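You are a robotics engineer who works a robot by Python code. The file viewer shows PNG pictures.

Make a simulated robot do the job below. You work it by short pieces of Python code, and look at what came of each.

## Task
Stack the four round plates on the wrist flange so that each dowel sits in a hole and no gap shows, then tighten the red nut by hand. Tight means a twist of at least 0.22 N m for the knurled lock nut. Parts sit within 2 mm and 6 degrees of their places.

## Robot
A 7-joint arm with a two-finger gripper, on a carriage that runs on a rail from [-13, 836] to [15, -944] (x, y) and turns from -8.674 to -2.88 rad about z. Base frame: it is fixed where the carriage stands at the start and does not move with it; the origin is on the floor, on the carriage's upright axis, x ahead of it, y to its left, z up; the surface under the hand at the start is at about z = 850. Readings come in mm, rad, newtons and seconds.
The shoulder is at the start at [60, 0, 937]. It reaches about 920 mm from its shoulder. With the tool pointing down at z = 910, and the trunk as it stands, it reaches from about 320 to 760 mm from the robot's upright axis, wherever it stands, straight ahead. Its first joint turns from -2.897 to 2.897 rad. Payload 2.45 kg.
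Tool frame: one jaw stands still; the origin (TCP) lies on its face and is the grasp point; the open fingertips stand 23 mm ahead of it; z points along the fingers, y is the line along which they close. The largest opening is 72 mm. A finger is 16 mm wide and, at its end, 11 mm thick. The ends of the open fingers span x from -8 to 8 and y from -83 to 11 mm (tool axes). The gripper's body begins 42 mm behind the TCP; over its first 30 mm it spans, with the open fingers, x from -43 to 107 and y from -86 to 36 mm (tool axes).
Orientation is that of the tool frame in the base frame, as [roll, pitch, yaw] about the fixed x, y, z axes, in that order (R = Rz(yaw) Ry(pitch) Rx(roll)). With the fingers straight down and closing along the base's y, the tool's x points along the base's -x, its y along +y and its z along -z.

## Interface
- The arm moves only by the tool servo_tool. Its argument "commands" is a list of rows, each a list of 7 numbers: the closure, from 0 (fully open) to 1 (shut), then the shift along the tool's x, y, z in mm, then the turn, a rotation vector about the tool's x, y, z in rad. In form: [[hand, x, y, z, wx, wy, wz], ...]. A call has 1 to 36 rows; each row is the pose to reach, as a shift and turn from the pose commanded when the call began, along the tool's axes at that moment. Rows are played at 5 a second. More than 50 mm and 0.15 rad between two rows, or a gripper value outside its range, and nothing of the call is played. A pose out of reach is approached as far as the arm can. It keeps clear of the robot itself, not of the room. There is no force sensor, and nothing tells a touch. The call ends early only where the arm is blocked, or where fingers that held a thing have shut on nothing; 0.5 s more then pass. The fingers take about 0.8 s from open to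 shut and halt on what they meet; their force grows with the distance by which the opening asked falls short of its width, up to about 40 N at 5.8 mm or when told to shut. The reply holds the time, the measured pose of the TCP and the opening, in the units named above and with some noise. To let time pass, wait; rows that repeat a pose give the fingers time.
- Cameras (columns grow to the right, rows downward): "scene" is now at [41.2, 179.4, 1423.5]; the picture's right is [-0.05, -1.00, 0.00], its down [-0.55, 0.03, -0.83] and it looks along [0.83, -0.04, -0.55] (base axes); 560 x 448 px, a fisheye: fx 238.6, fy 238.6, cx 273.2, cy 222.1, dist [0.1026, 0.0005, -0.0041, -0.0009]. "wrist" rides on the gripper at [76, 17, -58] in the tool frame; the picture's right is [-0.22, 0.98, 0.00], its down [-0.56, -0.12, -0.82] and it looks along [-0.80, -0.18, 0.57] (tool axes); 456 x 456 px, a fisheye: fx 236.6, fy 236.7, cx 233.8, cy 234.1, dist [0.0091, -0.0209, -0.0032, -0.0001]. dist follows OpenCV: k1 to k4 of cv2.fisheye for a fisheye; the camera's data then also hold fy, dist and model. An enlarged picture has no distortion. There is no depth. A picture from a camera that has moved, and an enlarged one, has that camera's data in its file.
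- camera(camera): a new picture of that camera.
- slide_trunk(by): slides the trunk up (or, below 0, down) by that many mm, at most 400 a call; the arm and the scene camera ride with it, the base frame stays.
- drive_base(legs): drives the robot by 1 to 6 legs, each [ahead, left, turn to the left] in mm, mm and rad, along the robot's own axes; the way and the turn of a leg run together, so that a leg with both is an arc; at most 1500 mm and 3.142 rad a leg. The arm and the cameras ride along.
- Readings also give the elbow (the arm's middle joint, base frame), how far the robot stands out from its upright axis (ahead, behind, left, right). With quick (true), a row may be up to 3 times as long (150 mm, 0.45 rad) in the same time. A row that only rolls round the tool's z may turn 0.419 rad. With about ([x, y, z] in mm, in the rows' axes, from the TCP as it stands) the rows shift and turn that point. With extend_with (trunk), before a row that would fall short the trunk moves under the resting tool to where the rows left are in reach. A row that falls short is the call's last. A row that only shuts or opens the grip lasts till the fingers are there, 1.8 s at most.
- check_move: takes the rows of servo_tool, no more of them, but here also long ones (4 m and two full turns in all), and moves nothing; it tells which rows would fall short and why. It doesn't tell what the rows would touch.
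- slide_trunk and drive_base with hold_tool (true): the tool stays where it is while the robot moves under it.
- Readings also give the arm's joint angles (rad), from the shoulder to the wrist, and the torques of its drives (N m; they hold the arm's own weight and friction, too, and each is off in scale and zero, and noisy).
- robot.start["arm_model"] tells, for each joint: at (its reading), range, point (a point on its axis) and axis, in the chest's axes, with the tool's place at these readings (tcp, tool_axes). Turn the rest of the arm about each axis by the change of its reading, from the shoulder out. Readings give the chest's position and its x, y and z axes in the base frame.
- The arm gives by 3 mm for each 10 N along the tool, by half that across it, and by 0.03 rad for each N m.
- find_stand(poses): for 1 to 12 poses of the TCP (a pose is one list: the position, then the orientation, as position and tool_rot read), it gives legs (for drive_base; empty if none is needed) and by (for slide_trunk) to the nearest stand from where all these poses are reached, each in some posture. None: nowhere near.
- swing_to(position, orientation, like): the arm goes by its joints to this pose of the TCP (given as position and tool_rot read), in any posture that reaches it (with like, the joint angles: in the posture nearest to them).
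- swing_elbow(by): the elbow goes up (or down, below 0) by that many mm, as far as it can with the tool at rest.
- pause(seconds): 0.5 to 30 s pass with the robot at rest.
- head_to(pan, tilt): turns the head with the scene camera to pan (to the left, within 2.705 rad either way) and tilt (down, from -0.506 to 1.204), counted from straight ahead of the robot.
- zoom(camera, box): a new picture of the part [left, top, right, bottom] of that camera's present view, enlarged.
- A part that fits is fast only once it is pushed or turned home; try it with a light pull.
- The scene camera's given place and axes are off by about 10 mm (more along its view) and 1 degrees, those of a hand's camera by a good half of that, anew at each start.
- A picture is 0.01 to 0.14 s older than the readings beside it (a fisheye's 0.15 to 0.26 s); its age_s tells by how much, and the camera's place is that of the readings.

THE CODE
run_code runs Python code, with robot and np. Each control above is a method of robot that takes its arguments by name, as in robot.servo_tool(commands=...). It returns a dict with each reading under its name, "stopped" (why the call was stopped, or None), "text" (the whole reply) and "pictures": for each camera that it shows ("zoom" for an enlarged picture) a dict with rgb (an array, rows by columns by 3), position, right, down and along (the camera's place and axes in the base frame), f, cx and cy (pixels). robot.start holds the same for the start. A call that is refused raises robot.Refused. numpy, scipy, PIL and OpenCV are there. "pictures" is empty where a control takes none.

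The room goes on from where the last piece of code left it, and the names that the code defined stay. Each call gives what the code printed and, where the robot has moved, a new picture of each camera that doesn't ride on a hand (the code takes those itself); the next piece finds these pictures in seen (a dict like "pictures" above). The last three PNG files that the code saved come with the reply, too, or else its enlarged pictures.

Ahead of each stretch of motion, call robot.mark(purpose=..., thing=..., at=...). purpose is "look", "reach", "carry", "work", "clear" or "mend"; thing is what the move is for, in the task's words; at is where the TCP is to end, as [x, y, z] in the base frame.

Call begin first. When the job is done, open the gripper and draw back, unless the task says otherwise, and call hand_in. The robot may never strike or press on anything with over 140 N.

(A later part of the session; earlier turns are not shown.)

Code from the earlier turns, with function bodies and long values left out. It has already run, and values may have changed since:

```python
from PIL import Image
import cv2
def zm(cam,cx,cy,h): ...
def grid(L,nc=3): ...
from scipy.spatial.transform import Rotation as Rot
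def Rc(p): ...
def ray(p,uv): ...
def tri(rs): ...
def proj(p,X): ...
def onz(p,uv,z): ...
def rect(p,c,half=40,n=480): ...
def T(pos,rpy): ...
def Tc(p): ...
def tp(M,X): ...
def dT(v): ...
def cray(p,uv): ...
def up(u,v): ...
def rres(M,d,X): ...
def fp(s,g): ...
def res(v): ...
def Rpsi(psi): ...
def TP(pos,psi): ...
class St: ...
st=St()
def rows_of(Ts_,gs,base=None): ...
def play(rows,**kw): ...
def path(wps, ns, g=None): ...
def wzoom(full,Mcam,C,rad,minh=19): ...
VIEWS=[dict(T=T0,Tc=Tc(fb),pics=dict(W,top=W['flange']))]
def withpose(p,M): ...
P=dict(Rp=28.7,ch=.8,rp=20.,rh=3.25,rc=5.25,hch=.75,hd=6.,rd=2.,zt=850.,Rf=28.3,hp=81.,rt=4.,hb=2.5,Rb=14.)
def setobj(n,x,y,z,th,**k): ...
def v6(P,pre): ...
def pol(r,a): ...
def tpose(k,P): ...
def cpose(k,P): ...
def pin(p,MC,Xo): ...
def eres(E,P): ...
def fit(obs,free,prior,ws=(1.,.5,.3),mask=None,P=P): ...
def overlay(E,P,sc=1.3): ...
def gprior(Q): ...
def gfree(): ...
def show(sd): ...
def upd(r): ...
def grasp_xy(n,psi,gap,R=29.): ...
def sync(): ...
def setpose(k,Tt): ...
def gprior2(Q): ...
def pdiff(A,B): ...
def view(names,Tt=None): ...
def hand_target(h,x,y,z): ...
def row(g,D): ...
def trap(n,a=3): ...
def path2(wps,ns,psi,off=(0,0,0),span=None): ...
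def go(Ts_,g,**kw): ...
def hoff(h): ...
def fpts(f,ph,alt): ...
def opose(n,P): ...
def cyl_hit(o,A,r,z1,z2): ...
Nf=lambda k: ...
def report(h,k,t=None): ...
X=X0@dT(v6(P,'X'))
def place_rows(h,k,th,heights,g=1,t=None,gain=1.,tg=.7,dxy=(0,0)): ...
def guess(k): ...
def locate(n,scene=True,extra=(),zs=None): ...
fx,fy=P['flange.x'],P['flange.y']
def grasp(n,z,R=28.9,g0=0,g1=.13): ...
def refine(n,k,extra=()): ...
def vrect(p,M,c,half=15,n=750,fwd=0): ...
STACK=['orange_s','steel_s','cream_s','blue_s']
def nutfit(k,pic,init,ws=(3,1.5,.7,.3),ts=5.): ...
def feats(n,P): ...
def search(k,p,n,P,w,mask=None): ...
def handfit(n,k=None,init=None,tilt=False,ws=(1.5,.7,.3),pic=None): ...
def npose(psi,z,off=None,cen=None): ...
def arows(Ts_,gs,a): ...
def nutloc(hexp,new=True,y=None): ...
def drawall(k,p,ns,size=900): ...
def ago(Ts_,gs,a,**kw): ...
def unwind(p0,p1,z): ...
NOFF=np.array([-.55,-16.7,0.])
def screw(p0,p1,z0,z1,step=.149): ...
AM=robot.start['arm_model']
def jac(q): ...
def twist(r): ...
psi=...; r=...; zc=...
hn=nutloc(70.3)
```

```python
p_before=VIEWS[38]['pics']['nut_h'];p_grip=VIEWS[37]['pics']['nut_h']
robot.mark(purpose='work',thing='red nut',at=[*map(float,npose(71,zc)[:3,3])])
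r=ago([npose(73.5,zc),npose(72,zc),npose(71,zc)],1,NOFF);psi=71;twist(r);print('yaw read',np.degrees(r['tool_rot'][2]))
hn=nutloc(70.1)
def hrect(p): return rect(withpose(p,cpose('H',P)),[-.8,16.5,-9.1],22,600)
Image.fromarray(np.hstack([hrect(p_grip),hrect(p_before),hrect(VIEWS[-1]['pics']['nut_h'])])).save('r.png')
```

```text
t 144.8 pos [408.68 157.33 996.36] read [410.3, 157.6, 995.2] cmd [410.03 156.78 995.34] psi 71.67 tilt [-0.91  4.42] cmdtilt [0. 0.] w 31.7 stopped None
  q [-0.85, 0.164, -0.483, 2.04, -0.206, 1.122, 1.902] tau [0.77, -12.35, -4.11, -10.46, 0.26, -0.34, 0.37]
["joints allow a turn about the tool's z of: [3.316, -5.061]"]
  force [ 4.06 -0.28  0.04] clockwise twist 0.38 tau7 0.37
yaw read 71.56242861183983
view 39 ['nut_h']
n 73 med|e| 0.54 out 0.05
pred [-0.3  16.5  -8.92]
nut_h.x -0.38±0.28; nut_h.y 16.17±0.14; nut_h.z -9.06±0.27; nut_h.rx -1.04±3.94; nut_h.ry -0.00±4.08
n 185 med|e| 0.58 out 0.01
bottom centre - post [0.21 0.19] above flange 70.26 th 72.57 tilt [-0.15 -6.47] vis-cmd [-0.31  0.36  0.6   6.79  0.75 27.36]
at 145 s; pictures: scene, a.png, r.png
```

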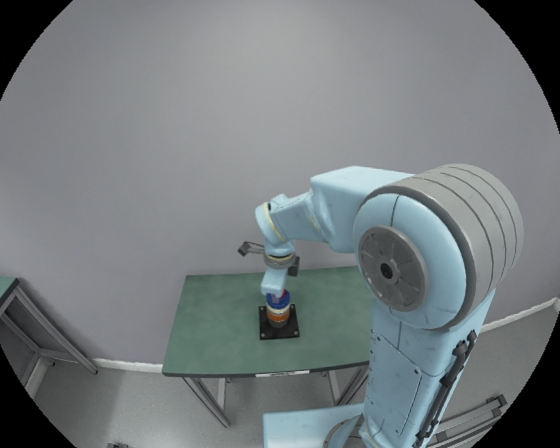

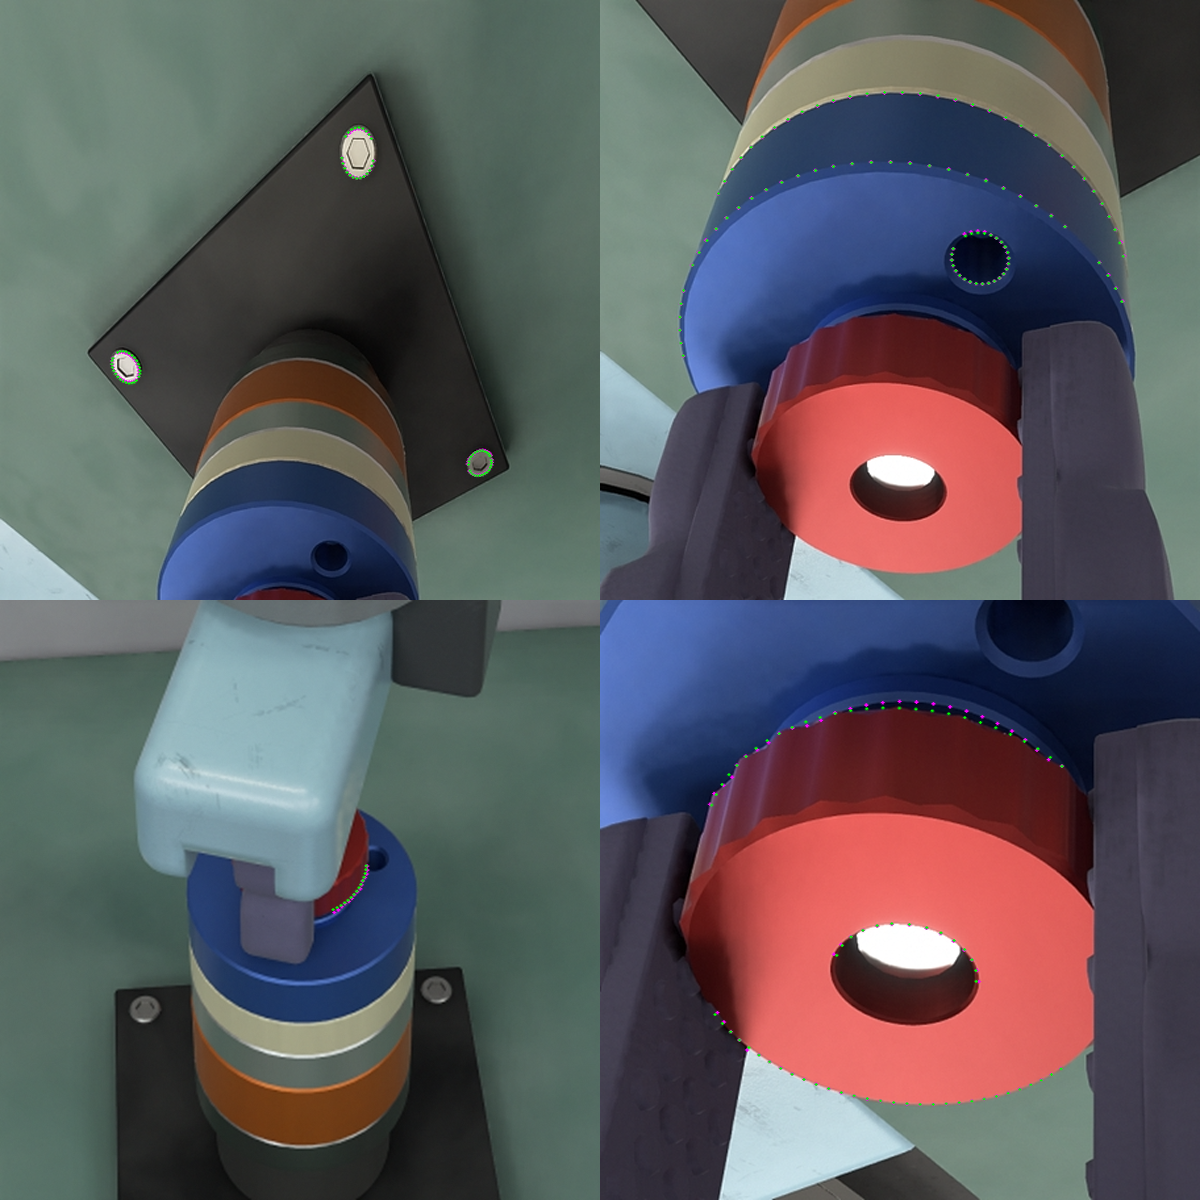

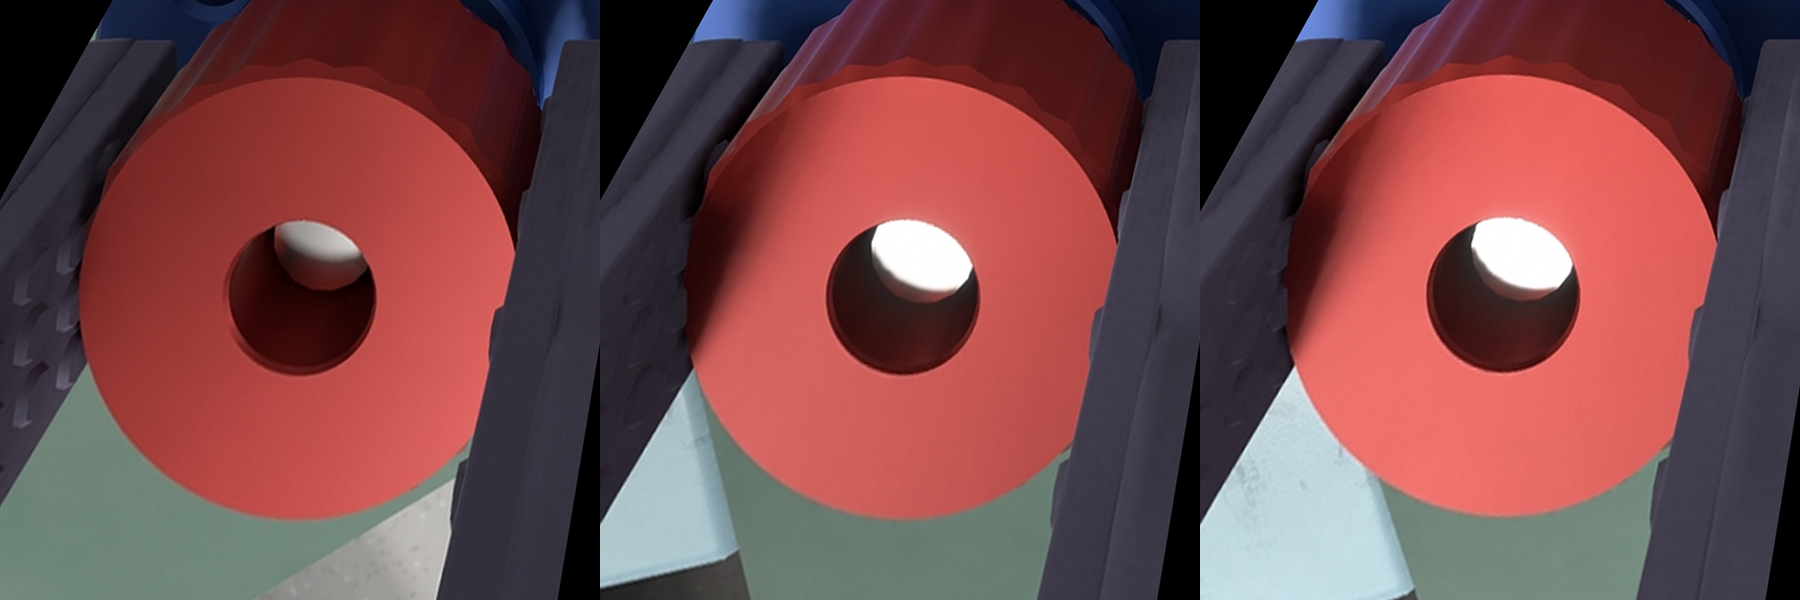

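```python
robot.mark(purpose='work',thing='red nut',at=[*map(float,npose(63,zc)[:3,3])])
r=ago([npose(a,zc) for a in (69,66.5,64.3,63)],1,NOFF);psi=63;twist(r);print('yaw read',np.degrees(r['tool_rot'][2]))
hn=nutloc(70.1)
Image.fromarray(np.hstack([hrect(p_grip),hrect(VIEWS[-1]['pics']['nut_h'])])).save('r.png')
```

```text
t 145.8 pos [409.1  155.64 996.69] read [410.2, 155.4, 994.0] cmd [409.19 154.6  995.34] psi 63.96 tilt [-0.92  1.08] cmdtilt [0. 0.] w 31.7 stopped None
  q [-0.864, 0.161, -0.501, 2.046, -0.209, 1.124, 2.035] tau [0.56, -12.19, -3.97, -9.23, 0.43, 0.13, 0.46]
["joints allow a turn about the tool's z of: [1.047, -5.236]"]
  force [ 1.57 -0.6  -1.02] clockwise twist 0.48 tau7 0.46
yaw read 63.94208993659988
view 40 ['nut_h']
n 73 med|e| 0.68 out 0.04
pred [-0.3  16.5  -9.06]
nut_h.x -0.30±0.28; nut_h.y 16.25±0.14; nut_h.z -9.17±0.27; nut_h.rx -0.92±3.95; nut_h.ry -1.50±4.13
n 182 med|e| 0.56 out 0.02
bottom centre - post [0.18 0.06] above flange 70.24 th 64.79 tilt [ 0.24 -4.34] vis-cmd [-0.19  0.31  0.68  3.4   1.65 31.27]
at 146 s; pictures: scene, a.png, r.png
```

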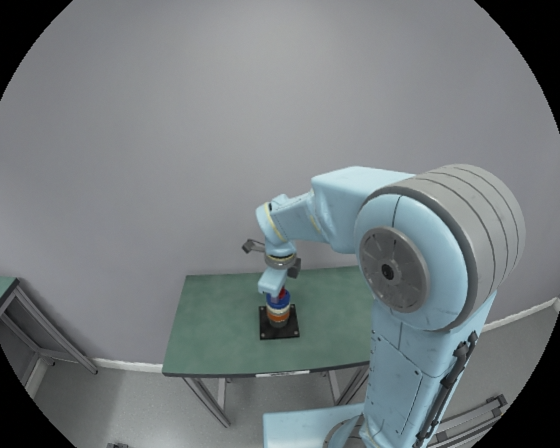

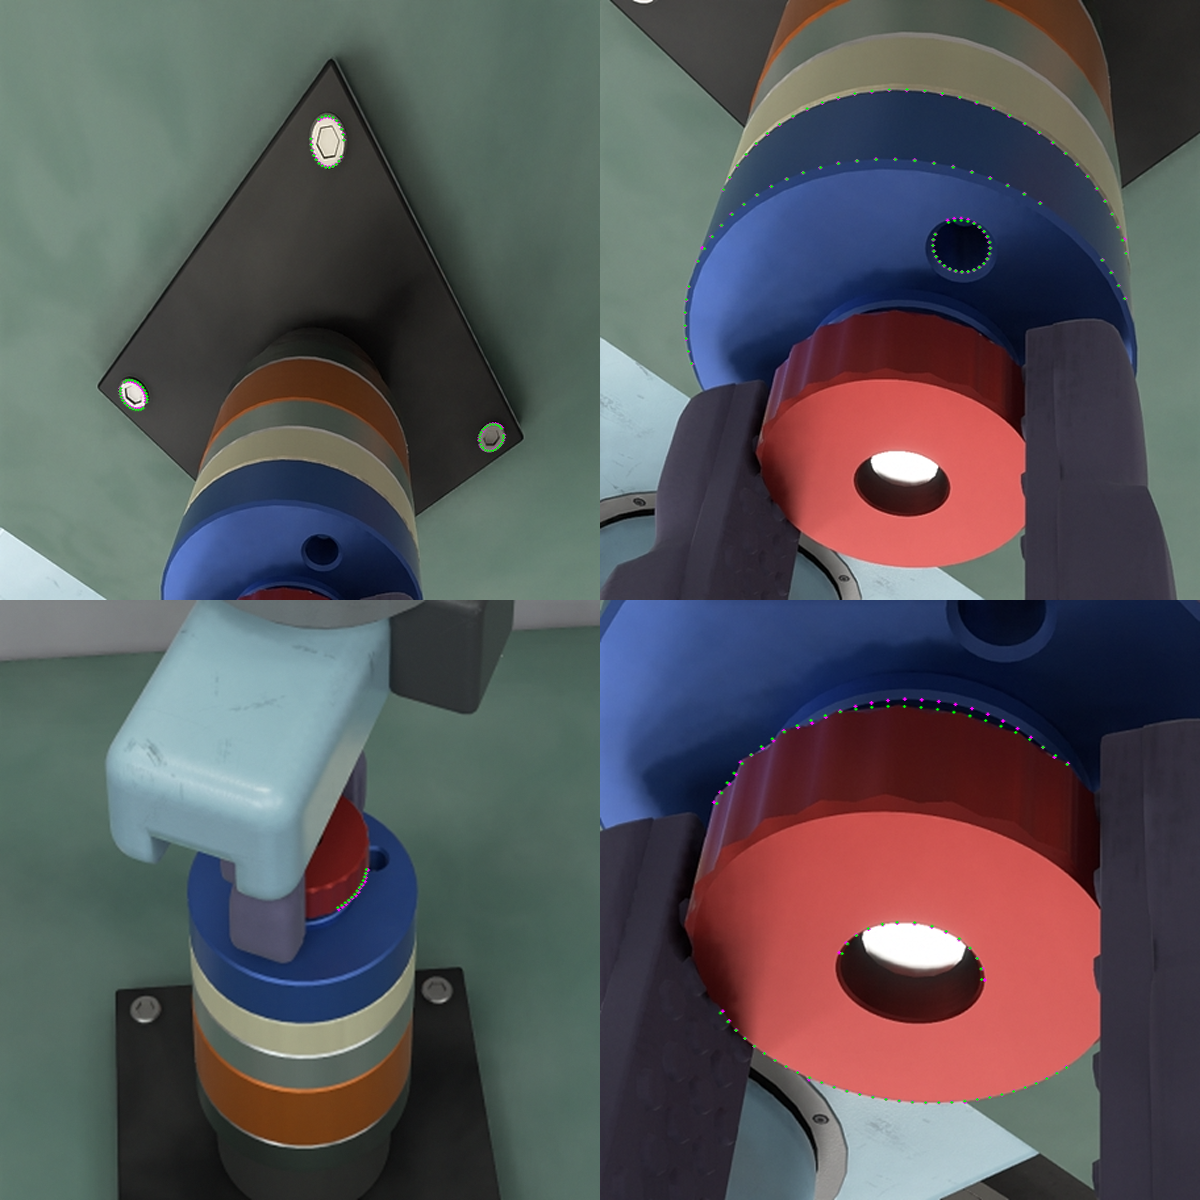

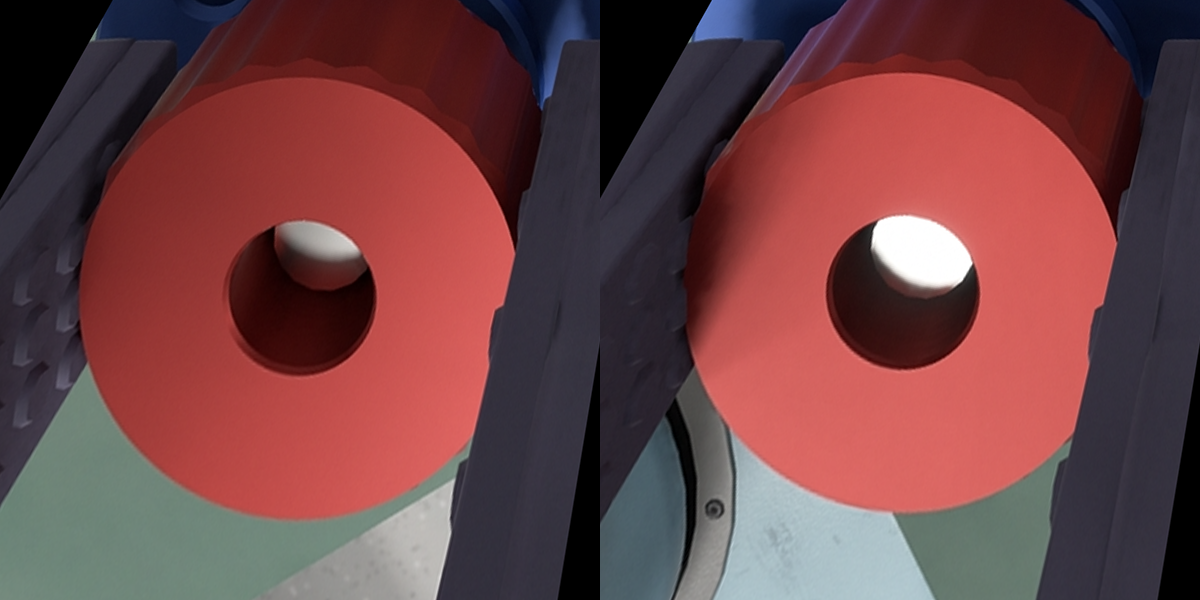

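```python
Ts_=[st.cmd.copy()]+[npose(63,z,[-.55,y,0]) for z,y in ((998,-21),(1008,-24),(1028,-25),(1055,-25),(1082,-25),(1105,-25),(1120,-25),(1125,-25))]
robot.mark(purpose='clear',thing='red nut',at=[*map(float,Ts_[-1][:3,3])])
r=ago(Ts_,0,[0,0,0])
sz,t=zm('scene',278,305,22)
wz=wzoom(st.full,st.T@X,[fx,fy,955],45)
setobj('nut_s',fx,fy,986.8,0)
sz['occ']=[('nut_s',17.8,-11.5,1)]+[(s_,29.5,-P[s_.split('_')[0]+'.t'],.3) for s_ in STACK]
E,sd=fit([('S',sz,'nut_s'),('S',sz,'blue_s')],['nut_s.z','nut_s.y','blue_s.z','blue_s.y','blue_s.th'],lambda Q:np.zeros(1));show(sd);print(P['flange.z'],fy)
Image.fromarray(np.hstack([cv2.resize(p['rgb'],(840,840),interpolation=cv2.INTER_CUBIC) for p in (sz,wz)])).save('z.png')
```

```text
t 148.4 pos [ 418.07  150.16 1126.29] read [417.3, 150.1, 1123.8] cmd [ 416.59  150.84 1125.  ] psi 62.85 tilt [-0.59  0.81] cmdtilt [0. 0.] w 72.0 stopped None
  q [-0.853, 0.072, -0.489, 1.728, -0.445, 1.616, 1.922] tau [-0.93, -10.05, -1.73, -10.82, 0.42, 0.16, 0.0]
["joints allow a turn about the tool's z of: [1.047, -4.887]"]
n 211 med|e| 0.32 out 0.00
nut_s.z 986.46±0.14; nut_s.y 161.65±0.14; blue_s.z 967.56±0.11; blue_s.y 161.36±0.08; blue_s.th 340.68±0.74
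900.6569158807507 161.59653441651088
at 148 s; pictures: scene, z.png
```

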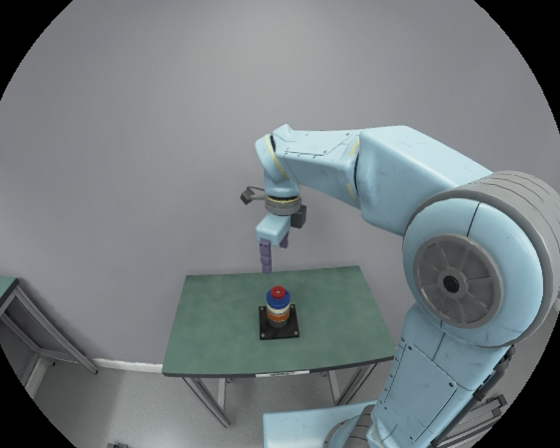

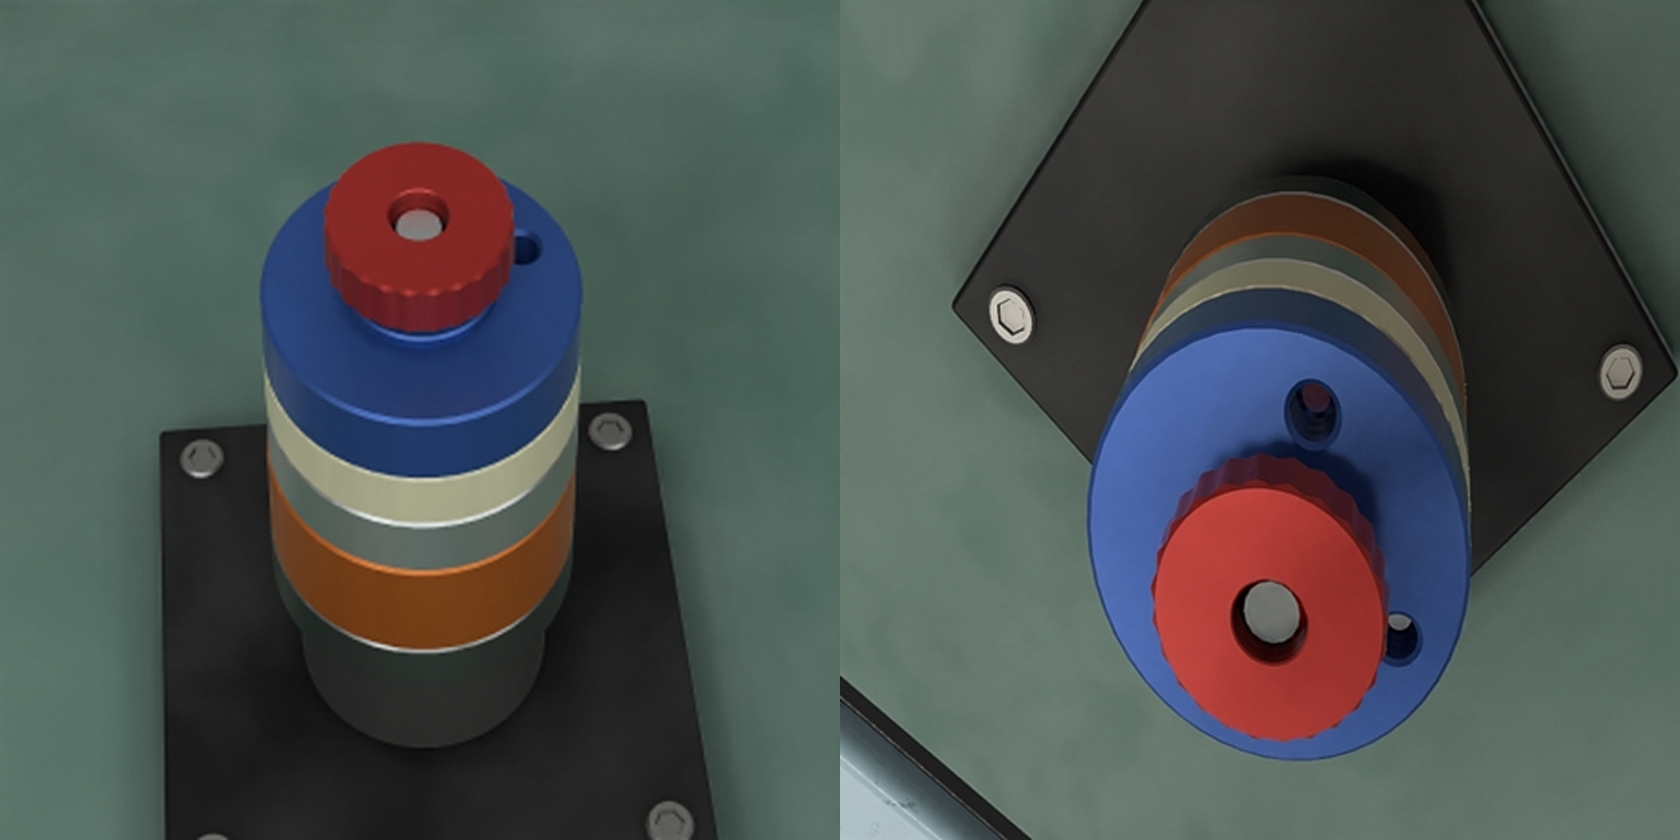

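Request:
hand_in()

```text
Handed in.
```

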